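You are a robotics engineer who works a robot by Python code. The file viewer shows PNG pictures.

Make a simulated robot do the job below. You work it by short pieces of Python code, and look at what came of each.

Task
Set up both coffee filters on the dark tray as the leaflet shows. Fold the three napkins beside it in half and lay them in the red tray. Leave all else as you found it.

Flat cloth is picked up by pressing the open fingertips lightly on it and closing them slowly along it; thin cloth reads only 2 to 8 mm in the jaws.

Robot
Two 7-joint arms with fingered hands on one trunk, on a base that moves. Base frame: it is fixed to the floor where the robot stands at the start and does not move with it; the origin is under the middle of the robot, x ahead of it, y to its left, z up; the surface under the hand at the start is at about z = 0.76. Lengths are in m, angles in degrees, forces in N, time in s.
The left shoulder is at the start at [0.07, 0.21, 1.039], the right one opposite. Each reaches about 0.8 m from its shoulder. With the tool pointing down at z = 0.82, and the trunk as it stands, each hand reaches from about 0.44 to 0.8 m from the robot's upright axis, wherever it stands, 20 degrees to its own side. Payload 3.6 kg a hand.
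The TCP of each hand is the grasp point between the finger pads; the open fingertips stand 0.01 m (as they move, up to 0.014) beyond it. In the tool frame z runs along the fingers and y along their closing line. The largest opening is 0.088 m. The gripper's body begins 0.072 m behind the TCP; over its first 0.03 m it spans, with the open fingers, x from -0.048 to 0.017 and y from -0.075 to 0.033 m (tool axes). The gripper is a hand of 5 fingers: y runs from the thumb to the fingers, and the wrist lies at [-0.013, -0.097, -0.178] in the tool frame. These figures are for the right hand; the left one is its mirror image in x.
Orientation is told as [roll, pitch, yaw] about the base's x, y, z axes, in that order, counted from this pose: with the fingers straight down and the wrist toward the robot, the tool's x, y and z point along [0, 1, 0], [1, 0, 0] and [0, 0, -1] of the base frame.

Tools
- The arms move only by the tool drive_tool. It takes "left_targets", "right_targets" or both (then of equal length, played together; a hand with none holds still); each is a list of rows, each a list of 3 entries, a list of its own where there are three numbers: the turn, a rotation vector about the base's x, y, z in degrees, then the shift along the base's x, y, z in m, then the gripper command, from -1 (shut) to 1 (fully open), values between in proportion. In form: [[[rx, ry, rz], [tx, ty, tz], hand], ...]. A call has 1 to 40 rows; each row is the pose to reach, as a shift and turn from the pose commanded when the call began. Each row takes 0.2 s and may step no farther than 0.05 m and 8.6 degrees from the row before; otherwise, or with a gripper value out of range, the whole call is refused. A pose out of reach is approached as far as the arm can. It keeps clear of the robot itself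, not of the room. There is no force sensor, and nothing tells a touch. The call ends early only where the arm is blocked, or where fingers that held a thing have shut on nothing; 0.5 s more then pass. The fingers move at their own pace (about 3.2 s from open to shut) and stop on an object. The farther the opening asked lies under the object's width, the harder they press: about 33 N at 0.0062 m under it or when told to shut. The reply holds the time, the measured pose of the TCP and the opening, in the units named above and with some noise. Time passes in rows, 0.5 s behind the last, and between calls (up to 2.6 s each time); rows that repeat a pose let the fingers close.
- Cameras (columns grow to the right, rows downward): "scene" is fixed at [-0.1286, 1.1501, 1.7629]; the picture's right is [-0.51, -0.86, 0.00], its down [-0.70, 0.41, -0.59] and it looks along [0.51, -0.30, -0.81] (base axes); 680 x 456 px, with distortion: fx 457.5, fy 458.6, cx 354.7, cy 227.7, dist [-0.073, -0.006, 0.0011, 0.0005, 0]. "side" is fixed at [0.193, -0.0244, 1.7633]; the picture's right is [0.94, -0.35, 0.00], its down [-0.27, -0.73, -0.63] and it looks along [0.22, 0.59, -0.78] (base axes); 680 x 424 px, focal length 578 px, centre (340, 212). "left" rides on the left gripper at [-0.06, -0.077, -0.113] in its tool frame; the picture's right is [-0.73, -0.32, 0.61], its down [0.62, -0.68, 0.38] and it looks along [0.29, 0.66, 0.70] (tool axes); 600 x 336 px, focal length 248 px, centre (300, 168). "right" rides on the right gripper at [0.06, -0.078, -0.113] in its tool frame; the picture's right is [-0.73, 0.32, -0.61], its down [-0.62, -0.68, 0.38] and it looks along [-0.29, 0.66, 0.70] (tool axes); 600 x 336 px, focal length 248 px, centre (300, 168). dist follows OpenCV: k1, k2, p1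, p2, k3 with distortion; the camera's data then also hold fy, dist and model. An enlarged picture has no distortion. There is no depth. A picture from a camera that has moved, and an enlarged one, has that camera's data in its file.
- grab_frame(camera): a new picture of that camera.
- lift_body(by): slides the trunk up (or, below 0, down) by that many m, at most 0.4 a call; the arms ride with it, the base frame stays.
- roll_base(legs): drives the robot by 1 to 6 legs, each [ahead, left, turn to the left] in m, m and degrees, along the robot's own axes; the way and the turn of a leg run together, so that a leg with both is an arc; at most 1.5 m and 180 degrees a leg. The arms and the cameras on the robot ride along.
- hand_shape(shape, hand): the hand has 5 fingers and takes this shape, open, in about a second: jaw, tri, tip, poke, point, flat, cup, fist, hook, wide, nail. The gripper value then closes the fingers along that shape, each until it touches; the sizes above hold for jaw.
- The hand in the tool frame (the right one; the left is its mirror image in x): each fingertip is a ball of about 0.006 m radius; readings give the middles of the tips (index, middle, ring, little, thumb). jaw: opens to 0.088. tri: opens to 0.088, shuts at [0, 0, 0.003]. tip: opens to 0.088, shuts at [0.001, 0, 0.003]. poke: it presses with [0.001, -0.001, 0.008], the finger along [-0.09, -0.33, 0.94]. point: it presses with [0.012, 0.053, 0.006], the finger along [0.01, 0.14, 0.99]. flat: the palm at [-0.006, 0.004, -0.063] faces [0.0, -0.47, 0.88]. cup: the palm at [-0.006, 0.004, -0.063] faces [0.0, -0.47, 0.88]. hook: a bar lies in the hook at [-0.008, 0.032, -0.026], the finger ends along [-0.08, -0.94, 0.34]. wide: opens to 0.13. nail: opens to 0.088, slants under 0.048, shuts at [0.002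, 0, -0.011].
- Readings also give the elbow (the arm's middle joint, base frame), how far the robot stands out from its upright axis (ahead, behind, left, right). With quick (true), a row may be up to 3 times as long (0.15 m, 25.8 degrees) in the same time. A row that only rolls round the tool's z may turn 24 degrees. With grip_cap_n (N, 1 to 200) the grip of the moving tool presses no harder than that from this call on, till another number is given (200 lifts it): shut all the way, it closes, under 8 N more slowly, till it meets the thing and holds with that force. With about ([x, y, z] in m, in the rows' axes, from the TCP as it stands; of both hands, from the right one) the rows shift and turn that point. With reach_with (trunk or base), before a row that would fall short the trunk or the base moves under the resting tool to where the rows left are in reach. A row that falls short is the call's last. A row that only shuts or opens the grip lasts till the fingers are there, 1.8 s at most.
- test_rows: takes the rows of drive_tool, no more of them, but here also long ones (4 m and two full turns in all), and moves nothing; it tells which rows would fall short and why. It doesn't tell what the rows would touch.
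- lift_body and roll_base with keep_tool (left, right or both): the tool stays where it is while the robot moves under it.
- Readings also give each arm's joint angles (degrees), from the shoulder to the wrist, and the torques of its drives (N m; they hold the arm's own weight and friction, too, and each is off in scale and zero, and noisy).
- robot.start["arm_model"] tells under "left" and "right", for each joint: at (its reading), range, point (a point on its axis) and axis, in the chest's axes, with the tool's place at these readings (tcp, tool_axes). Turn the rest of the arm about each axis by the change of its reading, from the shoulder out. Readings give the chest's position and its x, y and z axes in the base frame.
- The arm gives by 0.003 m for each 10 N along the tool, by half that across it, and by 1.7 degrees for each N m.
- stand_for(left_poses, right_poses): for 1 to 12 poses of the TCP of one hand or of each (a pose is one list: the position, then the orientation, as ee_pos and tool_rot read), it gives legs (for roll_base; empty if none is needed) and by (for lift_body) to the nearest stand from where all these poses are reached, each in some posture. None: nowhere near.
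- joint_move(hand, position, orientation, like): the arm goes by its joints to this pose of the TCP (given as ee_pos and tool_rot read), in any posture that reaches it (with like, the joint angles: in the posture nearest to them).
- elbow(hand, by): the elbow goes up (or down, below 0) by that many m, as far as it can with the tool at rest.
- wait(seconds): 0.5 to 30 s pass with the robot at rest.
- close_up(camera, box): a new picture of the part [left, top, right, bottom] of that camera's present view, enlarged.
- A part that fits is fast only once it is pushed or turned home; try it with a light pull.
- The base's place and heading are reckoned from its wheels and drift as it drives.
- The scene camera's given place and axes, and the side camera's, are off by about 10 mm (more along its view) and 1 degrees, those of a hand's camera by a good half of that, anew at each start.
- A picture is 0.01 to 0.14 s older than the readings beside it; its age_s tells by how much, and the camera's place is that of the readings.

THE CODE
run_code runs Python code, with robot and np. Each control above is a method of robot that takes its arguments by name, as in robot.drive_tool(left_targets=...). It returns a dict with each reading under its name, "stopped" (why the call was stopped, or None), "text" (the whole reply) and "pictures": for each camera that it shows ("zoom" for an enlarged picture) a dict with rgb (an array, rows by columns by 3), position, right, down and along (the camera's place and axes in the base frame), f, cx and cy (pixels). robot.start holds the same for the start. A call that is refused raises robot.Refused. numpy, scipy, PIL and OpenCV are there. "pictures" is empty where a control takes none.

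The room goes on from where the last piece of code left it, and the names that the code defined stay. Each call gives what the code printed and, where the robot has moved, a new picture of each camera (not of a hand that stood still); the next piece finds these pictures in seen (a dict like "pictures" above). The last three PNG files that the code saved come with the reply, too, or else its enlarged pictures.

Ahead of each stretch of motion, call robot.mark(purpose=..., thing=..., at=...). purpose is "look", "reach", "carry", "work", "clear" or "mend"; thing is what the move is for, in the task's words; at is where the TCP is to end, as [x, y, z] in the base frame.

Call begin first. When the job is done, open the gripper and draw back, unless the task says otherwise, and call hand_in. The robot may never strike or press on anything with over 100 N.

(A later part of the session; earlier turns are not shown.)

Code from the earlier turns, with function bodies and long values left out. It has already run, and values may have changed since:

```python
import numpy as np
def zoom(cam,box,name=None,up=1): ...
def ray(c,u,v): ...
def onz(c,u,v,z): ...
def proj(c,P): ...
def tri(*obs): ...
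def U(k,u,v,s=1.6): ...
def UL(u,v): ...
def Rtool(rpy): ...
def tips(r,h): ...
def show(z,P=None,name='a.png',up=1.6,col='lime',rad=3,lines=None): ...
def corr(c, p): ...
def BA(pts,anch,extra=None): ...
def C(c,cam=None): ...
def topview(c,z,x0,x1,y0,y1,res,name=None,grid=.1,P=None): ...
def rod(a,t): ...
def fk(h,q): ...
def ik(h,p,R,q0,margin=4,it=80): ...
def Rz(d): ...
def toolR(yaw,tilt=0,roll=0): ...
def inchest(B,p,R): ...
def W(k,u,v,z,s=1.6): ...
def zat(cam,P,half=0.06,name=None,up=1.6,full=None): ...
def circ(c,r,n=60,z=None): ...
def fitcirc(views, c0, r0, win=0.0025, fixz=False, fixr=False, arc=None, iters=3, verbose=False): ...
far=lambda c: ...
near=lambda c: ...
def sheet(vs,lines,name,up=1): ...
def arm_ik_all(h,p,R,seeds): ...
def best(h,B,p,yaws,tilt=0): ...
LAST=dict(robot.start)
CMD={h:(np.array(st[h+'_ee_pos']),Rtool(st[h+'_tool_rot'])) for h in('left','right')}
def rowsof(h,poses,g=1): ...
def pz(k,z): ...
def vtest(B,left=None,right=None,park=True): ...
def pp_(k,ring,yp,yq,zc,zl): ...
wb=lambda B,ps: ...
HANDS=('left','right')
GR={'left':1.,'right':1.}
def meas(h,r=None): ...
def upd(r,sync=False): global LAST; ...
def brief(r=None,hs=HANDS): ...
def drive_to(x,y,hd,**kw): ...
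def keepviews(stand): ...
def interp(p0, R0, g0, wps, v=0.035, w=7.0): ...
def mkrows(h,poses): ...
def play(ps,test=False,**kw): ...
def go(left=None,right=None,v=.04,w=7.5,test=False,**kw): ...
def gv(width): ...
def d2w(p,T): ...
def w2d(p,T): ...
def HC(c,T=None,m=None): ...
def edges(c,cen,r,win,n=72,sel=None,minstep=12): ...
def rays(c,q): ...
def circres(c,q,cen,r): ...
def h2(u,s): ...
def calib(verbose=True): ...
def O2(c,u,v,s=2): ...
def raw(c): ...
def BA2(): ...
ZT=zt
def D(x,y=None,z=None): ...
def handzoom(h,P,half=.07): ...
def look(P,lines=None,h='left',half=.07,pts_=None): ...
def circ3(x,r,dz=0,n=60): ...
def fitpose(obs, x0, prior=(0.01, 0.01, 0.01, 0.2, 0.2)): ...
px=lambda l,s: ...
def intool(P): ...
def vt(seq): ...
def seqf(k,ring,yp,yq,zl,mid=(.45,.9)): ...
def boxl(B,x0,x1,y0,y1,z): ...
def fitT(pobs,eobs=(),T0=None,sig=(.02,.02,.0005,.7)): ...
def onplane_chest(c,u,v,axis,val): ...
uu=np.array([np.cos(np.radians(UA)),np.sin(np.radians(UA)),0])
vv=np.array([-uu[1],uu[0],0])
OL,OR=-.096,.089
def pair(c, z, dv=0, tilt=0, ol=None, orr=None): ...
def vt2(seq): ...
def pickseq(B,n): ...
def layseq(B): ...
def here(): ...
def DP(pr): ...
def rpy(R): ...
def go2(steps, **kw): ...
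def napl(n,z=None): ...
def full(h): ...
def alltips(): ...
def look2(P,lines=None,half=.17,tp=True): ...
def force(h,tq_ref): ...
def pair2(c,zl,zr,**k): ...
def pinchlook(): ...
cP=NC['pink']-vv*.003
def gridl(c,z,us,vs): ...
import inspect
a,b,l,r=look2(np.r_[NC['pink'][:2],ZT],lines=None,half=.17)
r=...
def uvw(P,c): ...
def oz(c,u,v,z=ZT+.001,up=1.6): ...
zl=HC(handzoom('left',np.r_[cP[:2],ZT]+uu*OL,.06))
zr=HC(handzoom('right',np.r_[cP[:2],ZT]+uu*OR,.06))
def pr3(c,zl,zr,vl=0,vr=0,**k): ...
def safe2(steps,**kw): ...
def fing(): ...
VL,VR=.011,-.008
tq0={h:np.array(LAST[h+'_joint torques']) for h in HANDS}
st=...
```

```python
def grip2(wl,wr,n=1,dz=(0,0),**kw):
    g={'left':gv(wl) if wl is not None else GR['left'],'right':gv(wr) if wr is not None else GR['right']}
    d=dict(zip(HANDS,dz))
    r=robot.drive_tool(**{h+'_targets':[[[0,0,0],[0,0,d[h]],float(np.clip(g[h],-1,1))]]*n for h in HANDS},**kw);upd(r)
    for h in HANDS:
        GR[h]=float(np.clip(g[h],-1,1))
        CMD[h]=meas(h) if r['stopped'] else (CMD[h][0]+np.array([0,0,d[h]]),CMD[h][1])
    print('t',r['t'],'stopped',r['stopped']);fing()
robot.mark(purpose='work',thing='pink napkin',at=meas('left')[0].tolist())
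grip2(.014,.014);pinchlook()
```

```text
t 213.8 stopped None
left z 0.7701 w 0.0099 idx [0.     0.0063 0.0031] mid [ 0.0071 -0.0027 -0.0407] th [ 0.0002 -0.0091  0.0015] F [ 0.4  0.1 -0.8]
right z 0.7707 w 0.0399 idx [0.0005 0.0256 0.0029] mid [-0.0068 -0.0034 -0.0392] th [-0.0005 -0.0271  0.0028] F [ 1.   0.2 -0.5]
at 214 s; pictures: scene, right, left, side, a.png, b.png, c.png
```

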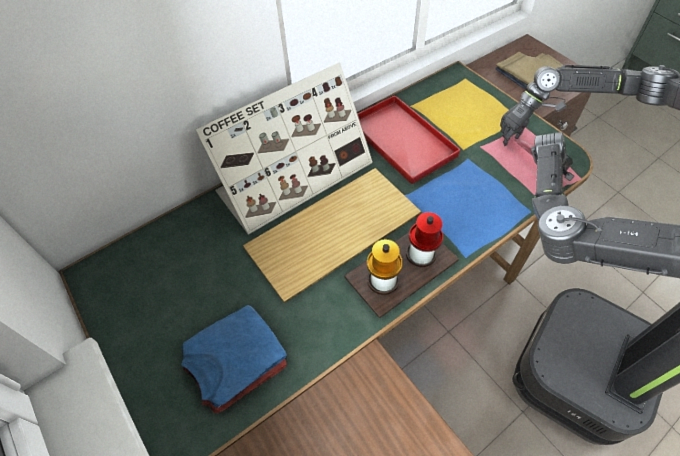

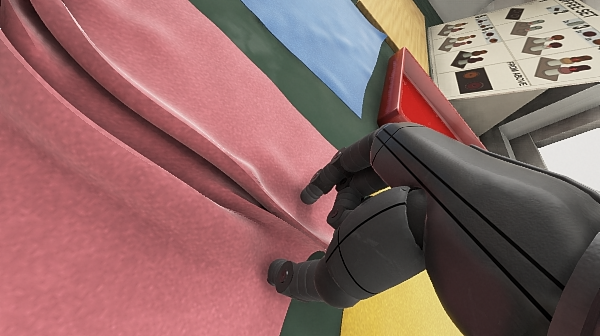

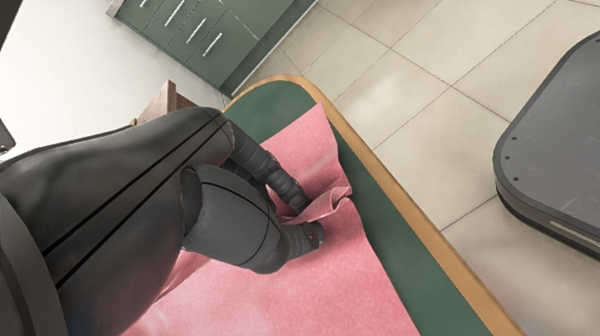

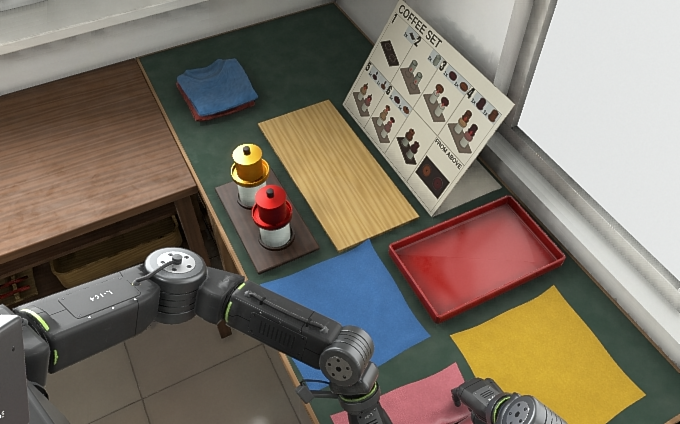

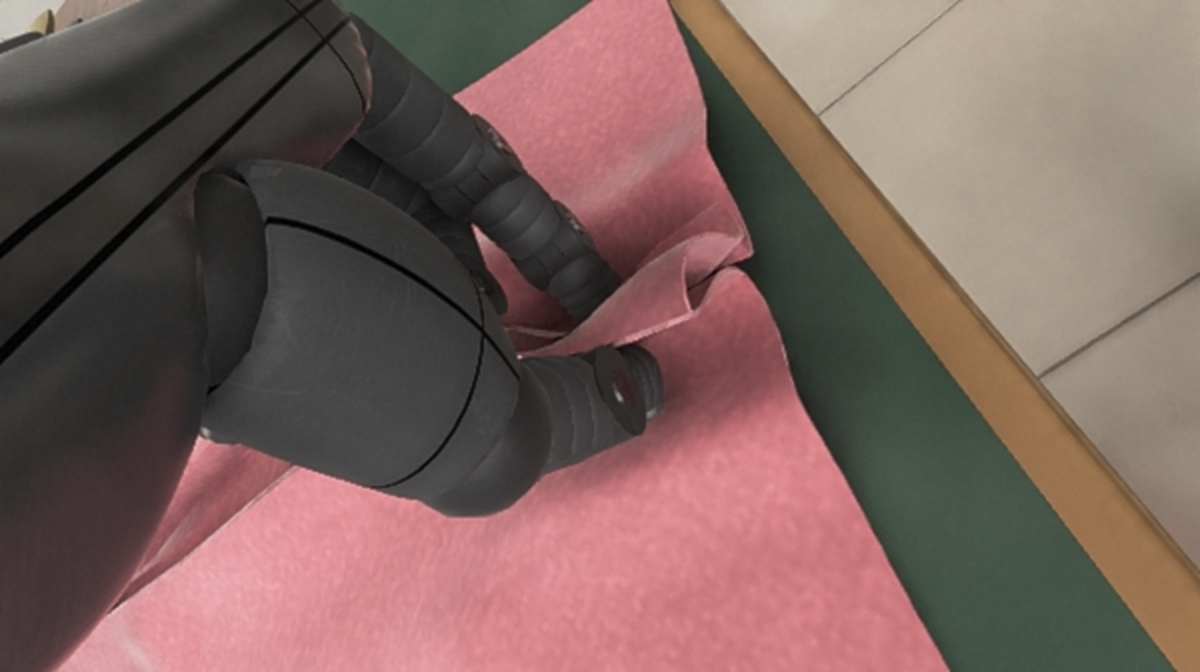

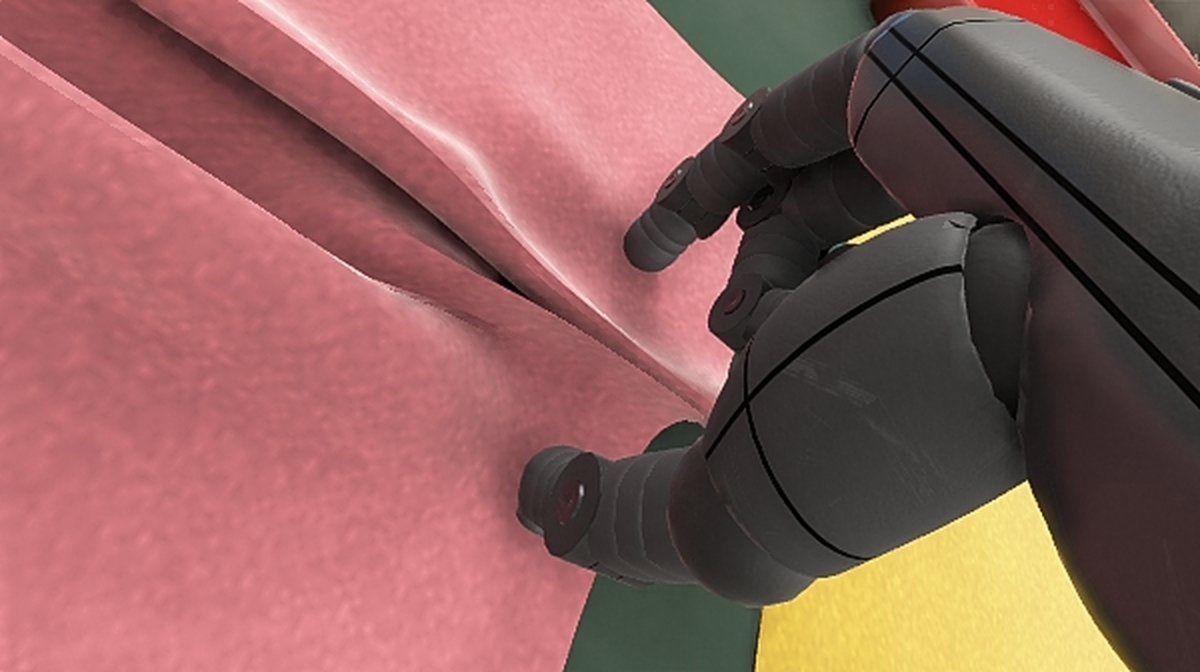

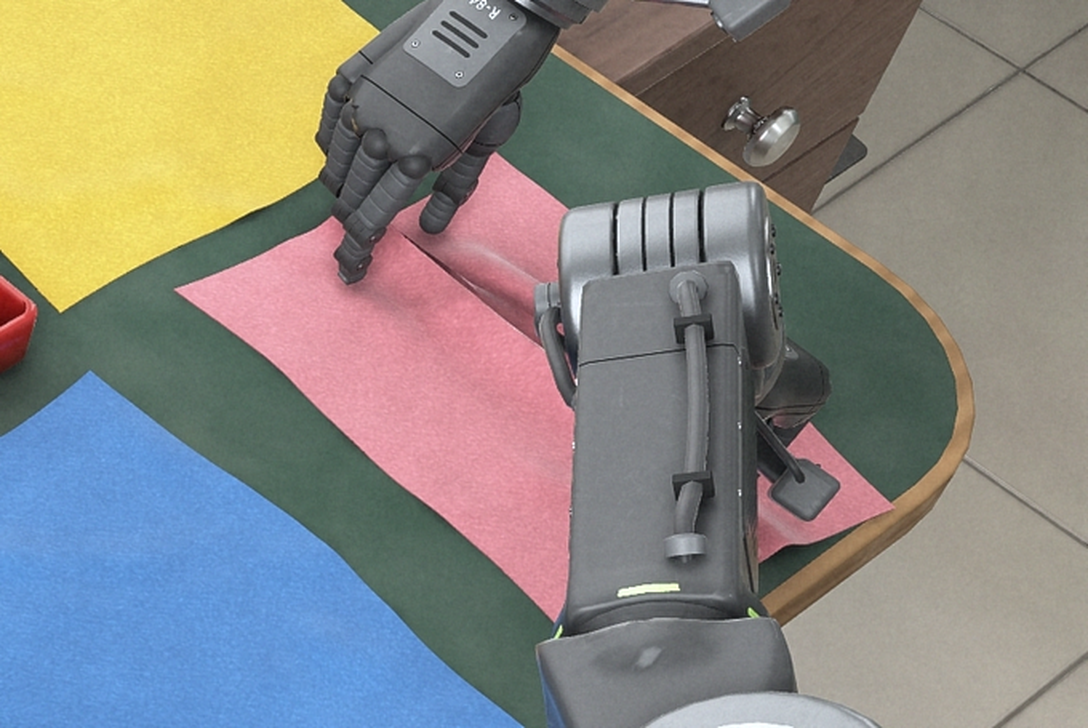

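```python
grip2(None,.008,n=6,dz=(0,.001));pinchlook()
```

```text
t 215.0 stopped None
left z 0.7701 w 0.0099 idx [0.     0.0063 0.0031] mid [ 0.0071 -0.0027 -0.0407] th [ 0.0002 -0.0091  0.0015] F [ 0.2  0.3 -0.4]
right z 0.7707 w 0.0399 idx [0.0005 0.0256 0.0029] mid [-0.0068 -0.0034 -0.0392] th [-0.0005 -0.0271  0.0028] F [ 0.9  0.1 -0.6]
at 215 s; pictures: scene, side, a.png, b.png, c.png
```

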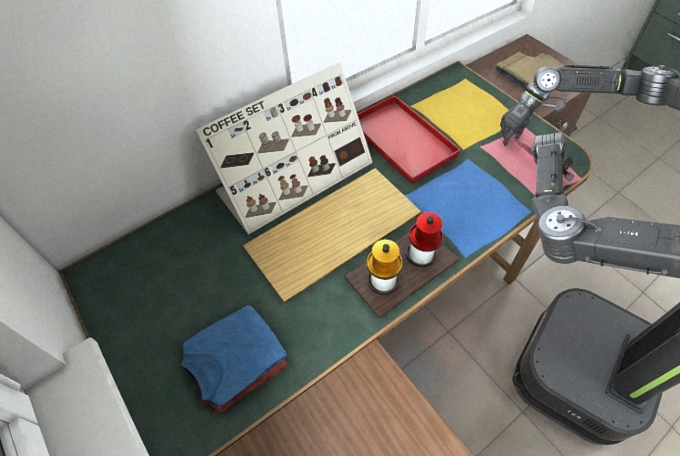

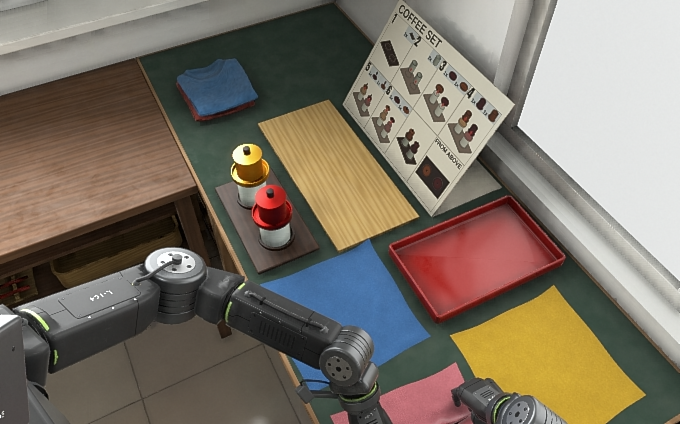

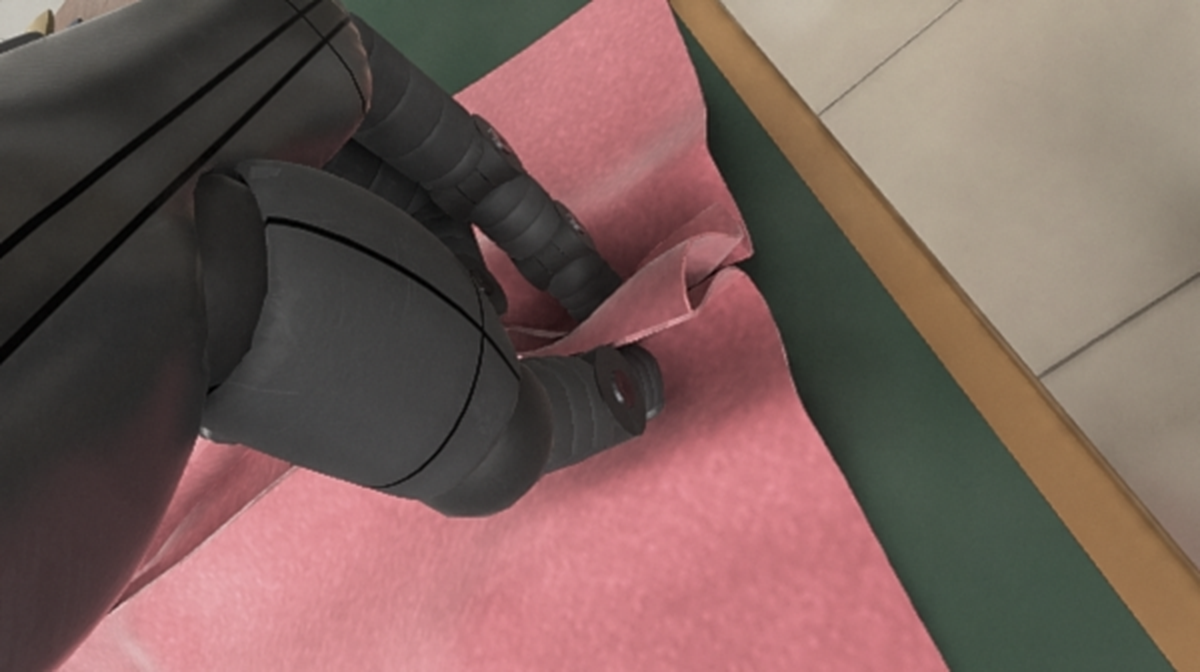

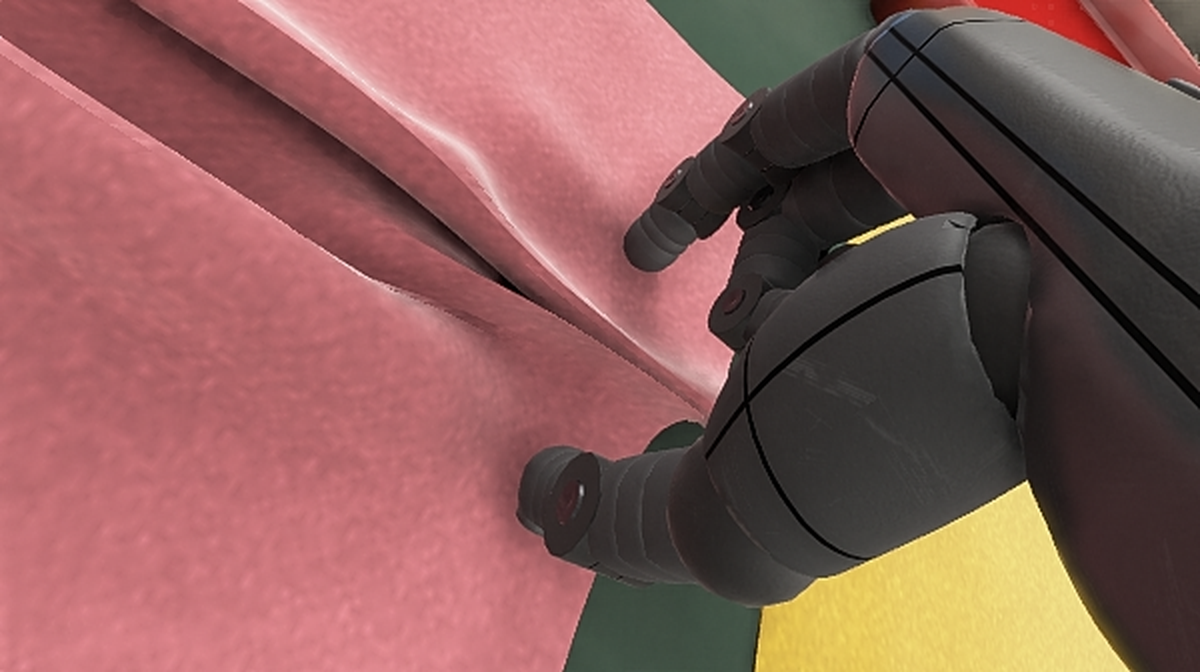

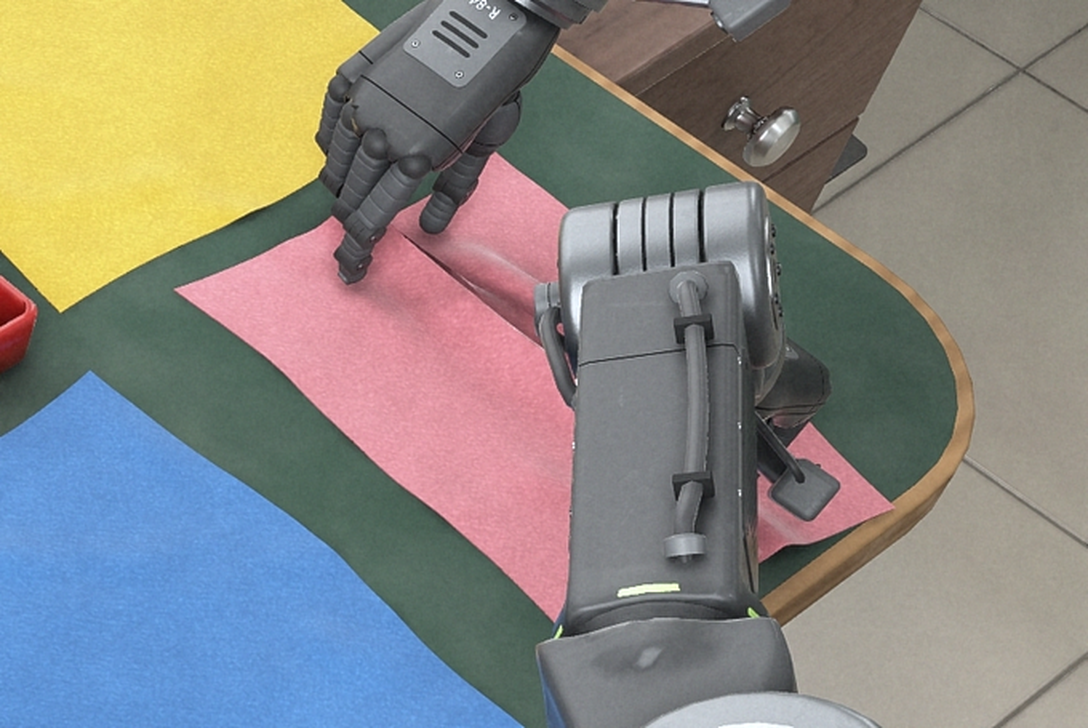

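```python
def grip1(h,w,n=1,dz=0,**kw):
    g=float(np.clip(gv(w),-1,1))
    r=robot.drive_tool(**{h+'_targets':[[[0,0,0],[0,0,dz],g]]*n},**kw);upd(r)
    GR[h]=g;CMD[h]=meas(h) if r['stopped'] else (CMD[h][0]+np.array([0,0,dz]),CMD[h][1])
    print('t',r['t'],'stopped',r['stopped']);fing()
grip1('right',.008,n=7,dz=.002);print(LAST['text']);pinchlook()
```

```text
t 216.5 stopped None
left z 0.7701 w 0.0099 idx [0.     0.0063 0.0031] mid [ 0.0071 -0.0027 -0.0407] th [ 0.0002 -0.0091  0.0015] F [ 0.5 -0.7 -1.7]
right z 0.7728 w 0.0399 idx [0.0005 0.0256 0.0029] mid [-0.0068 -0.0034 -0.0392] th [-0.0005 -0.0271  0.0028] F [ 1.1 -0.1 -1.2]
t: 216.5
left_ee_pos: [0.336, 0.2359, 0.7701]
left_tool_rot: [0.0, 0.1, -83.2]
left_gripper_width: 0.0099
left_shape: tip
left_fingertips: [[0.0, 0.0063, 0.0031], [0.0071, -0.0027, -0.0407], [0.0213, -0.0055, -0.0478], [0.0299, -0.0076, -0.0529], [0.0002, -0.0091, 0.0015]]
left_joint angles: [62.8, 9.6, -84.6, 81.2, 88.9, -58.3, -46.0]
left_joint torques: [14.4, -1.07, 5.83, 2.82, 0.3, 0.4, -0.05]
left_elbow: [0.111, 0.521, 0.981]
right_ee_pos: [0.5215, 0.238, 0.7728]
right_tool_rot: [0.1, 0.3, 96.8]
right_gripper_width: 0.0399
right_shape: tip
right_fingertips: [[0.0005, 0.0256, 0.0029], [-0.0068, -0.0034, -0.0392], [-0.02, -0.0061, -0.047], [-0.0308, -0.0067, -0.0521], [-0.0005, -0.0271, 0.0028]]
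right_joint angles: [59.3, 39.7, -66.9, 66.8, 98.1, -59.9, -57.3]
right_joint torques: [15.61, 0.96, 6.98, 0.38, 0.33, 0.0, 0.09]
right_elbow: [0.335, -0.058, 0.999]
right joints allow a turn about the tool's z of: [170.0, -30.0]
trunk travel left (down, up): [-0.655, 0.285]
robot x, y, heading: [-0.1, 0.1585, 25.9]
stands out: [0.65, 0.27, 0.3, 0.46]
chest position: [-0.0933, 0.1614, 1.1188]
chest axes: [[0.8999, 0.4361, -0.0033], [-0.4361, 0.8999, 0.001], [0.0034, 0.0005, 1.0]]
at 217 s; pictures: scene, side, a.png, b.png, c.png
```

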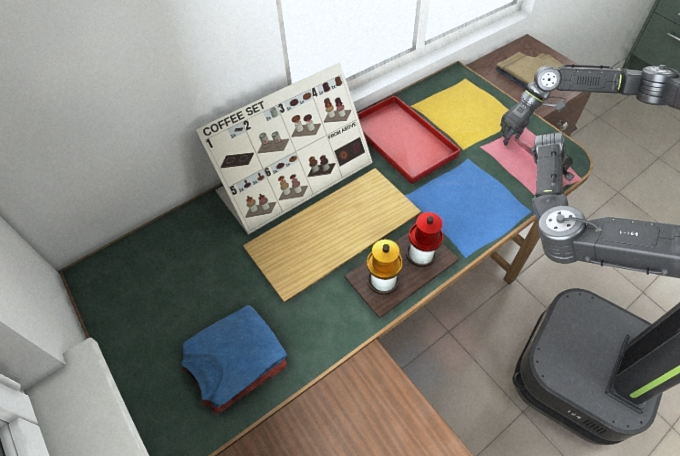

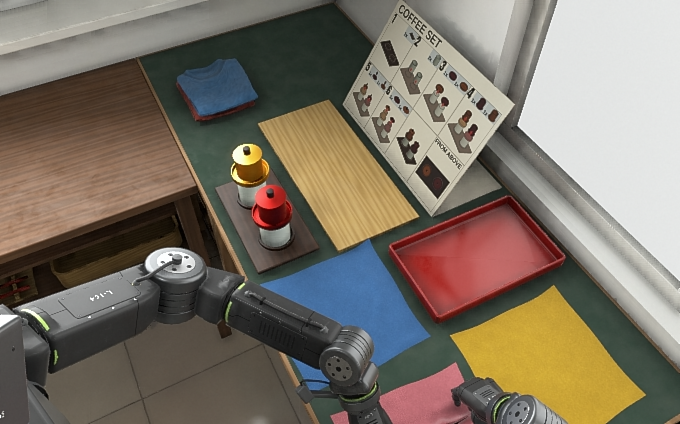

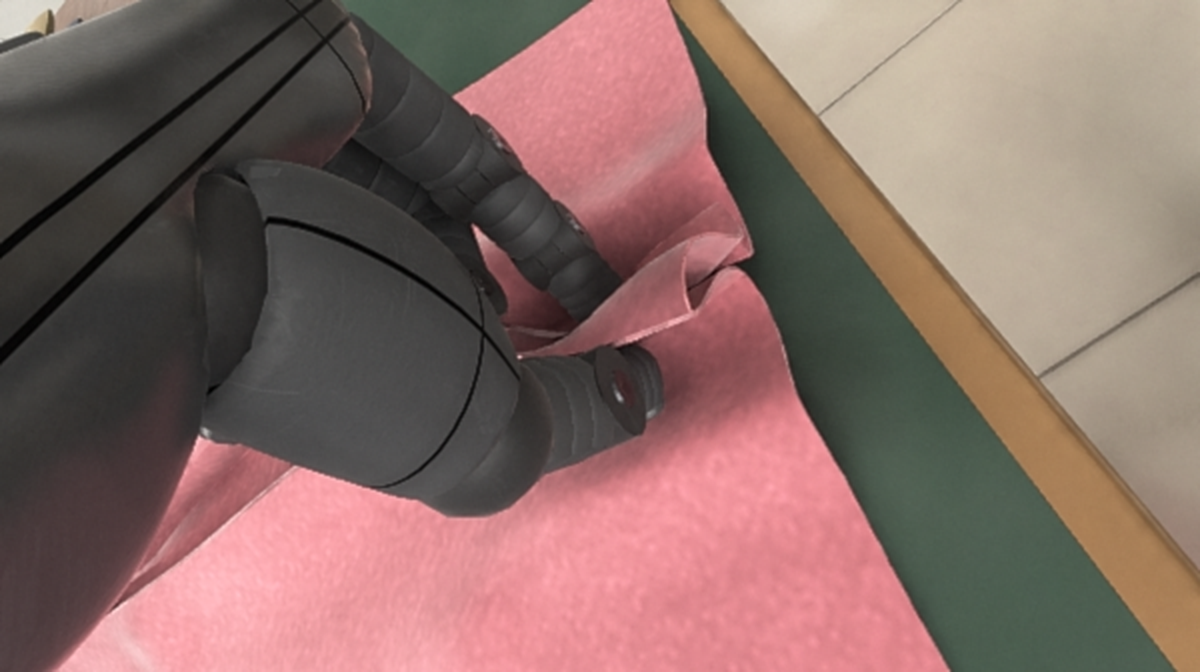

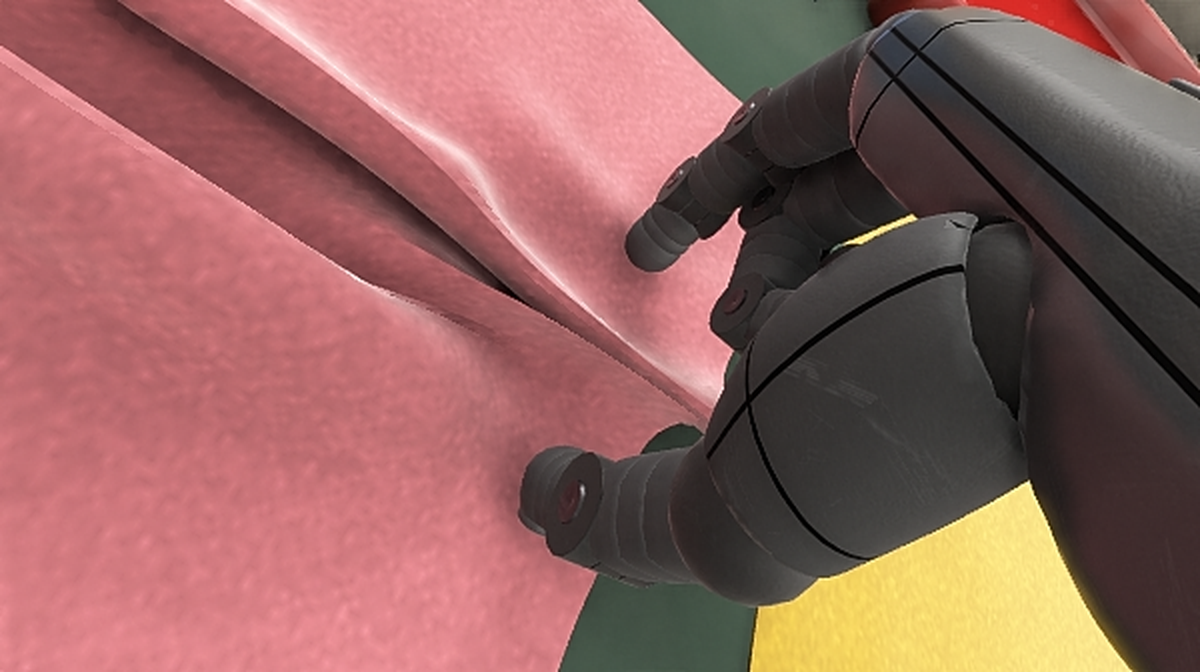

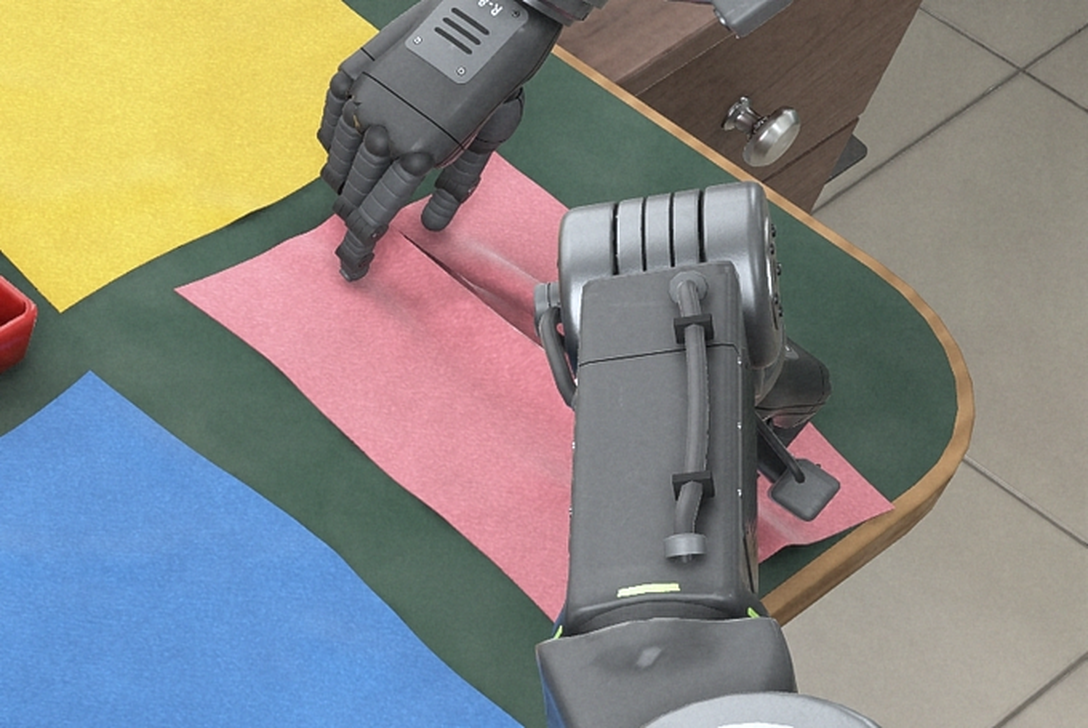

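```python
robot.mark(purpose='mend',thing='pink napkin',at=meas('right')[0].tolist())
grip1('right',.053,n=1)
grip1('right',.008,n=1);pinchlook()
```

```text
t 217.3 stopped None
left z 0.7701 w 0.0099 idx [0.     0.0063 0.0031] mid [ 0.0071 -0.0027 -0.0407] th [ 0.0002 -0.0091  0.0015] F [ 0.   0.2 -0.7]
right z 0.7728 w 0.0514 idx [-0.0004  0.031   0.0031] mid [-0.0068 -0.0034 -0.0392] th [-0.0004 -0.0339  0.0028] F [ 0.6  0.3 -0.7]
t 219.3 stopped None
left z 0.7703 w 0.0122 idx [-0.0006  0.012   0.0043] mid [ 0.0062 -0.0031 -0.0404] th [ 0.     -0.0141  0.0031] F [ 0.6 -0.3 -0.4]
right z 0.7729 w 0.0053 idx [0.0017 0.0043 0.0021] mid [-0.0063 -0.0033 -0.0466] th [-0.0006 -0.0075  0.0027] F [-0.2  0.  -0.4]
at 219 s; pictures: scene, right, side, a.png, b.png, c.png
```

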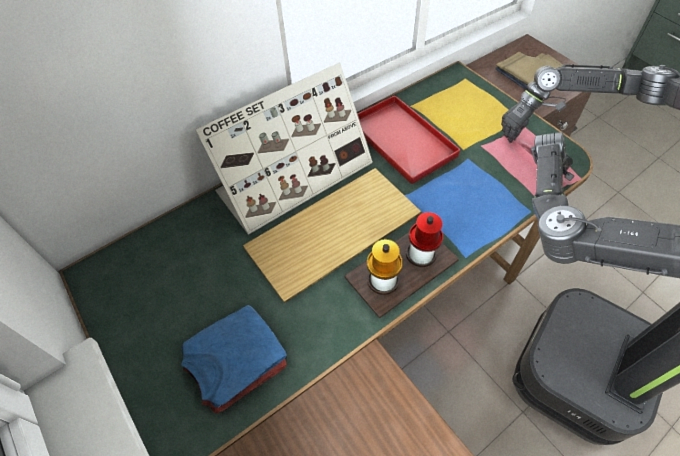

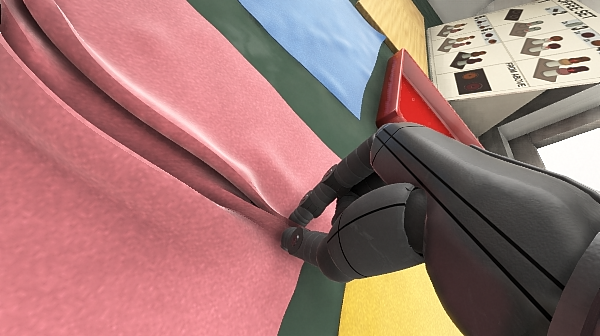

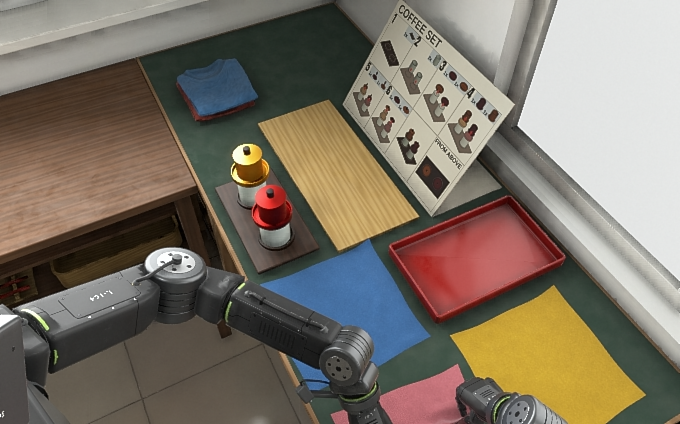

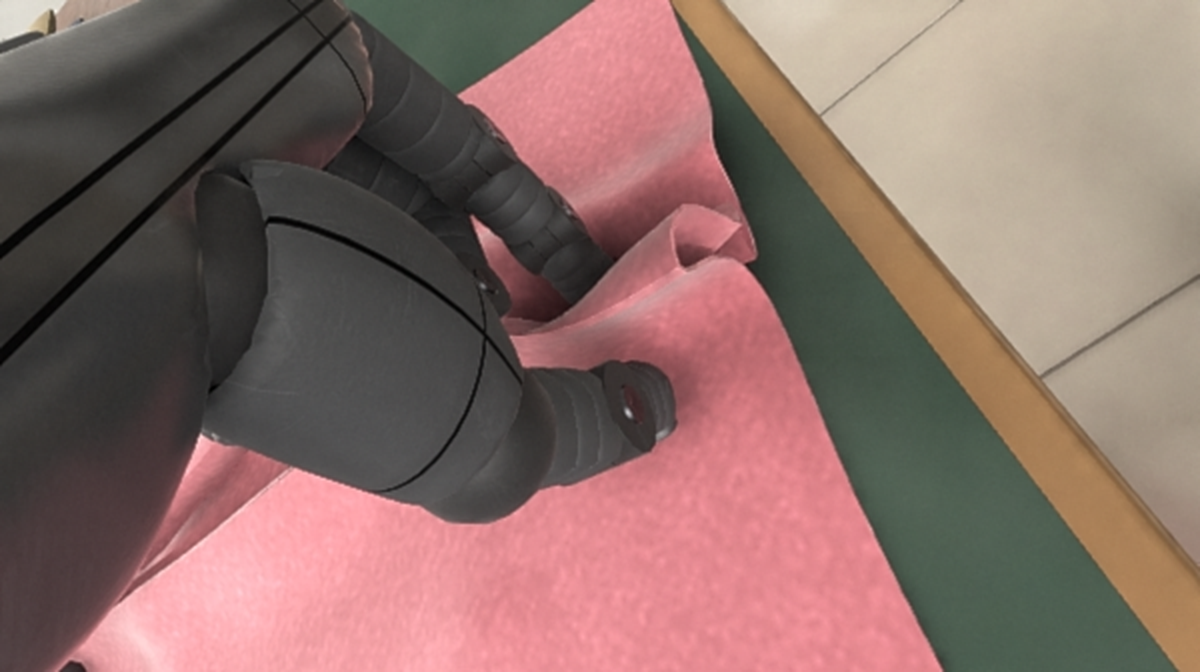

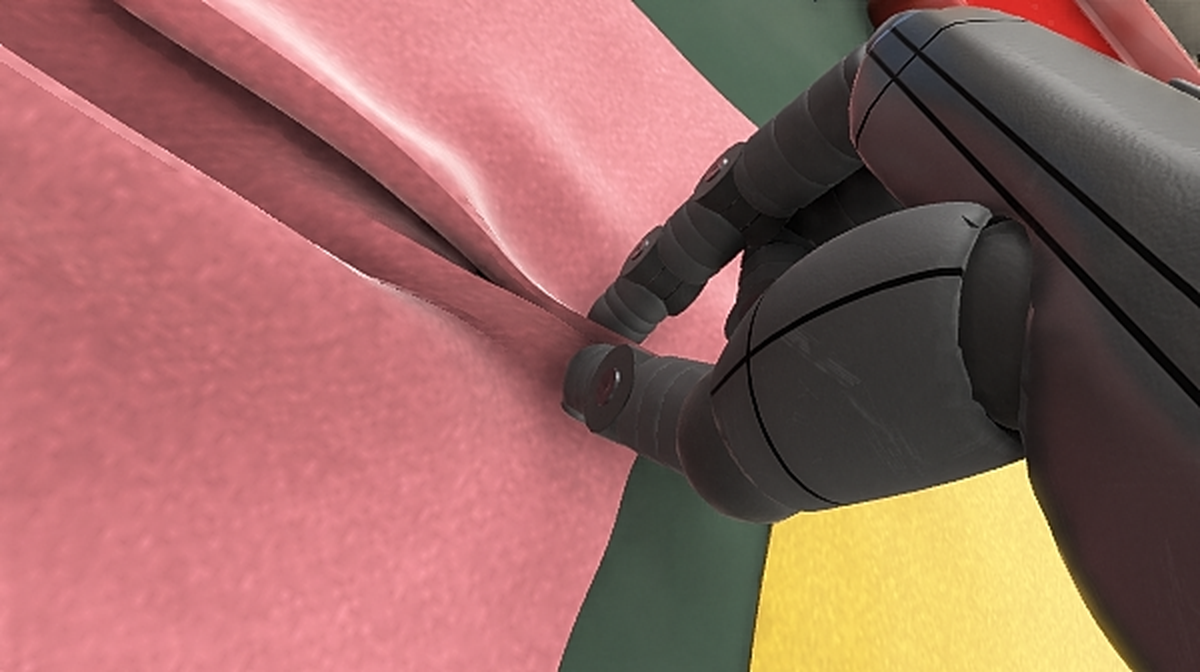

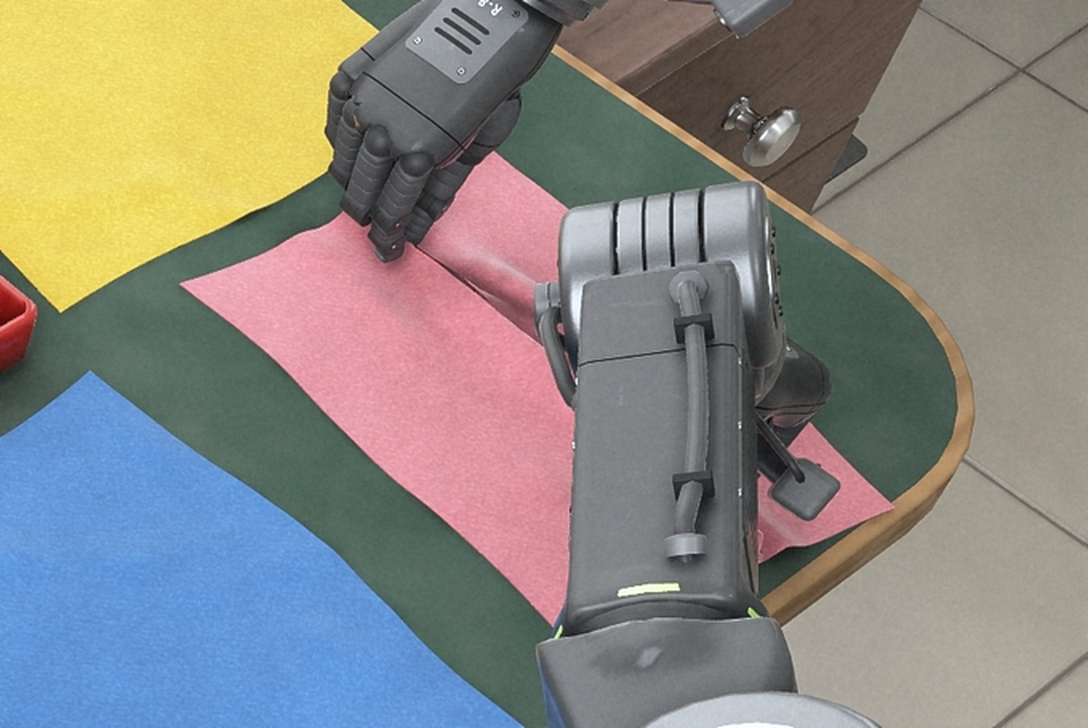

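```python
robot.mark(purpose='work',thing='pink napkin',at=meas('left')[0].tolist())
grip2(.003,.003,n=1);pinchlook()
```

```text
t 220.6 stopped None
left z 0.77 w 0.0036 idx [-0.0013  0.0061  0.0033] mid [ 0.0069 -0.0035 -0.0454] th [-0.0008 -0.0056  0.001 ] F [ 0.3 -0.1 -0.6]
right z 0.7729 w 0.0025 idx [0.0012 0.0047 0.0033] mid [-0.007  -0.0023 -0.0486] th [-0.0006 -0.0075  0.0027] F [ 1.   0.3 -1.2]
at 221 s; pictures: scene, right, left, side, a.png, b.png, c.png
```

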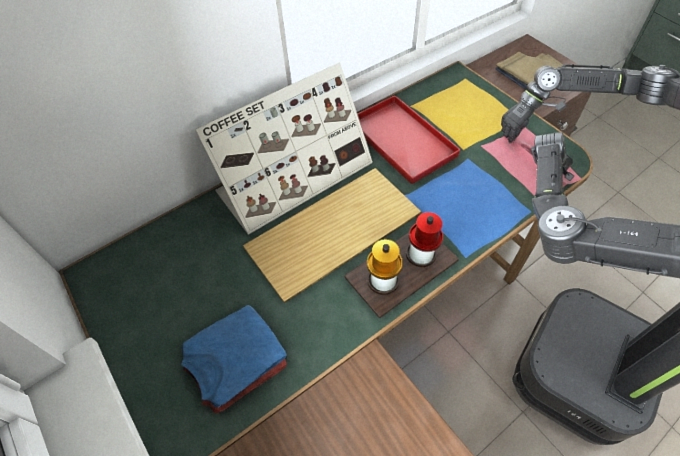

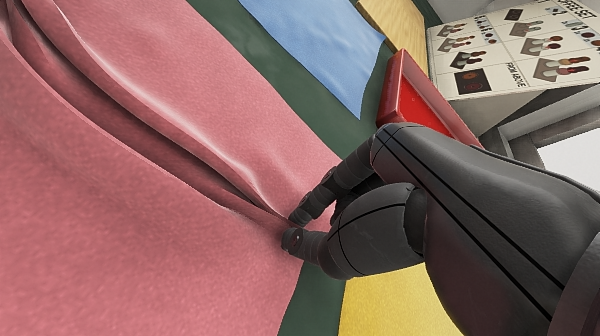

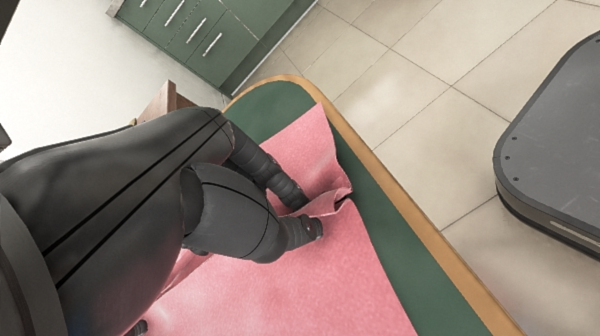

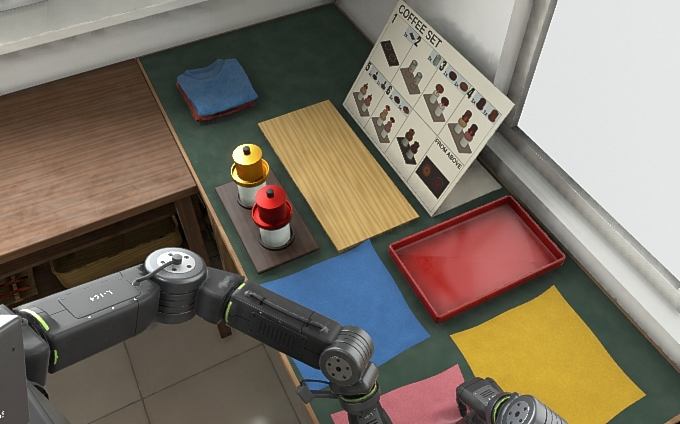

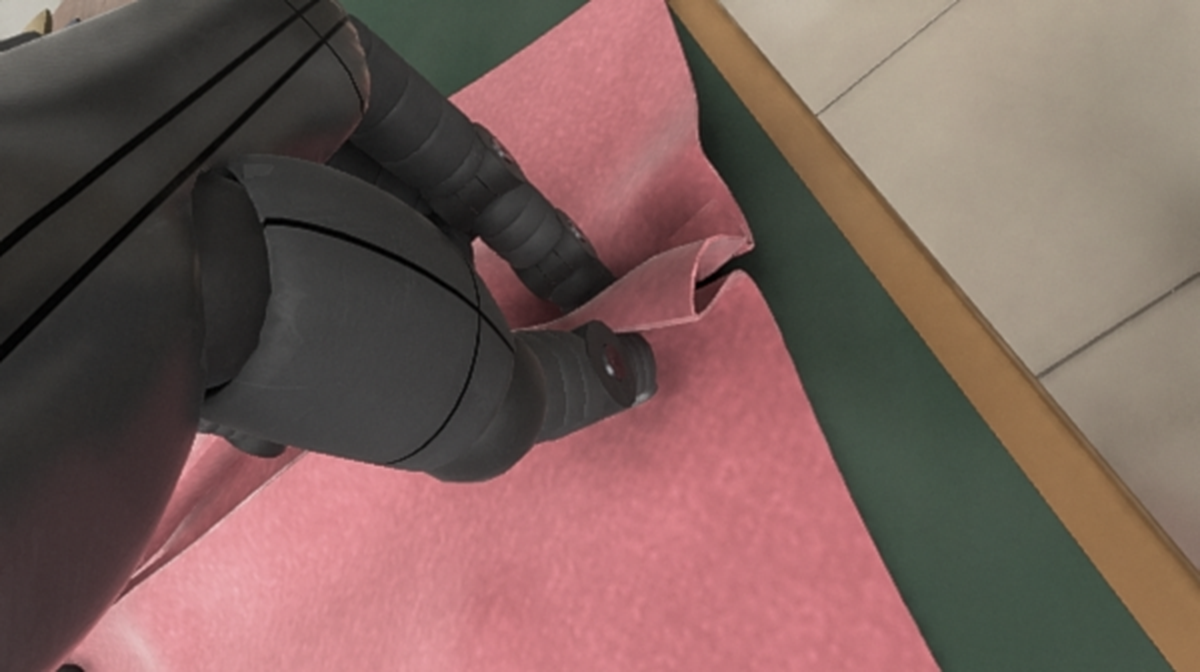

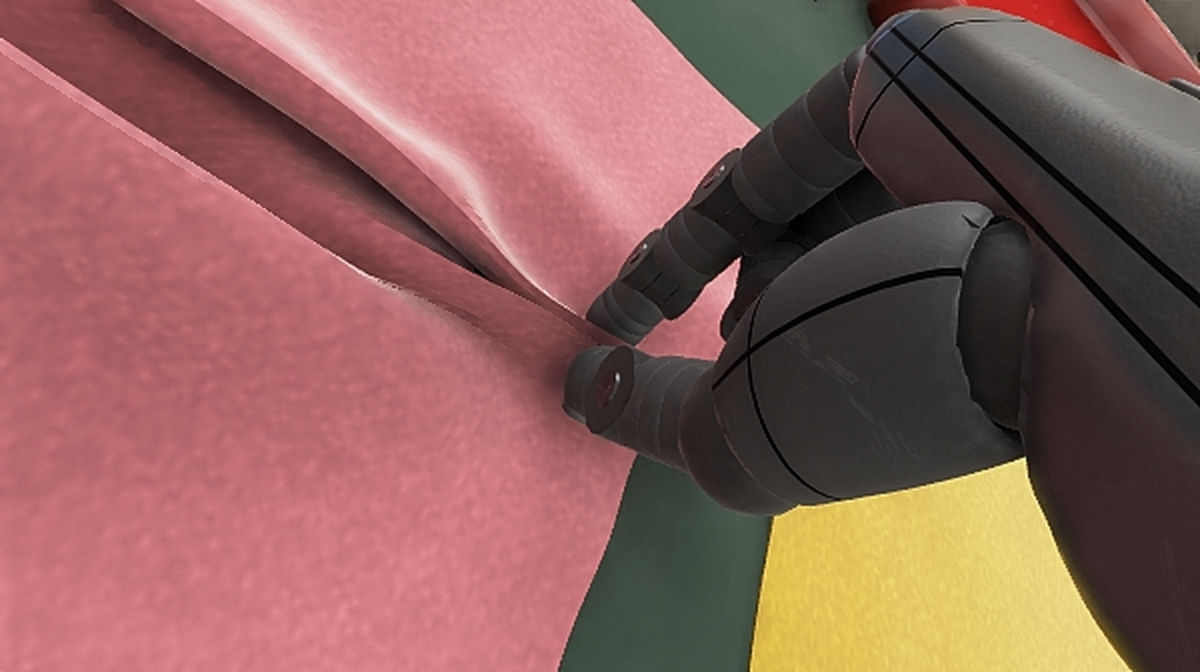

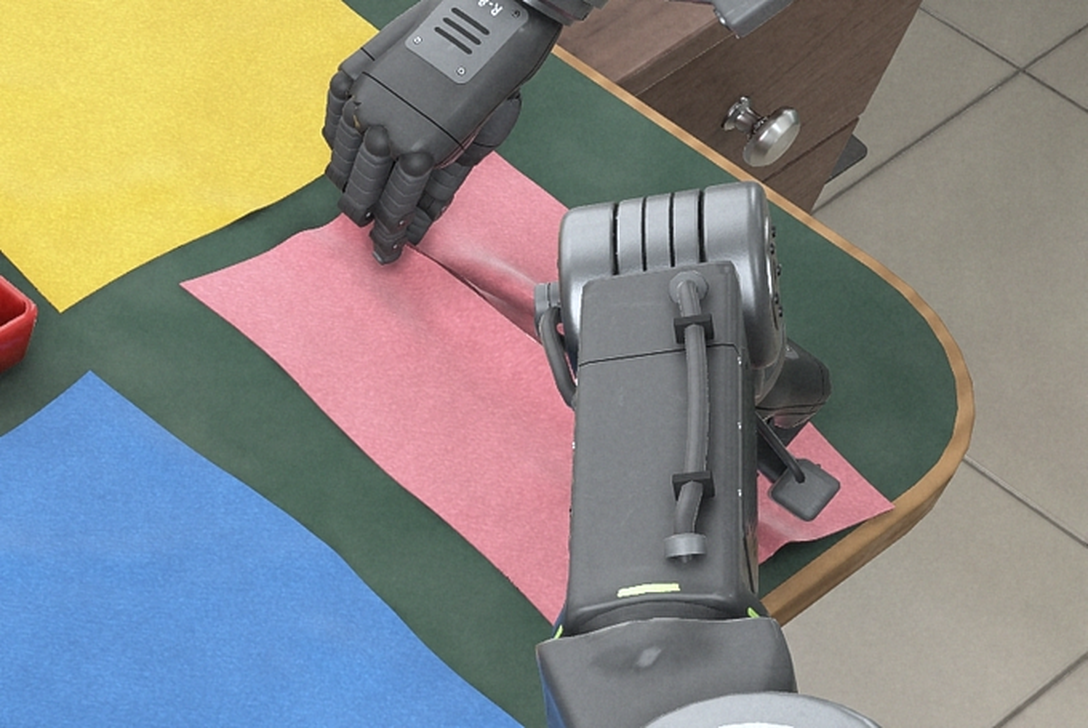

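```python
robot.mark(purpose='work',thing='pink napkin',at=D(cP+uu*OL,.81).tolist())
G=gv(.003)
safe2([(pr3(cP,.785,.785,VL,VR),G,.004),(pr3(cP,.81,.81,VL,VR),G,.008)]);fing()
_=look2(np.r_[cP[:2],ZT+.02],half=.17,tp=False)
```

```text
left z 0.8093 w 0.0006 idx [-0.0013  0.0061  0.0033] mid [ 0.0068 -0.0031 -0.0412] th [-0.0001 -0.0069  0.0031] F [-0.5  0.3 -1. ]
right z 0.8091 w 0.0006 idx [0.0017 0.0064 0.0023] mid [-0.0071 -0.0029 -0.0407] th [ 0.0005 -0.0068  0.0027] F [-0.5 -0.3 -1. ]
at 223 s; pictures: scene, right, left, side, a.png, b.png, c.png
```

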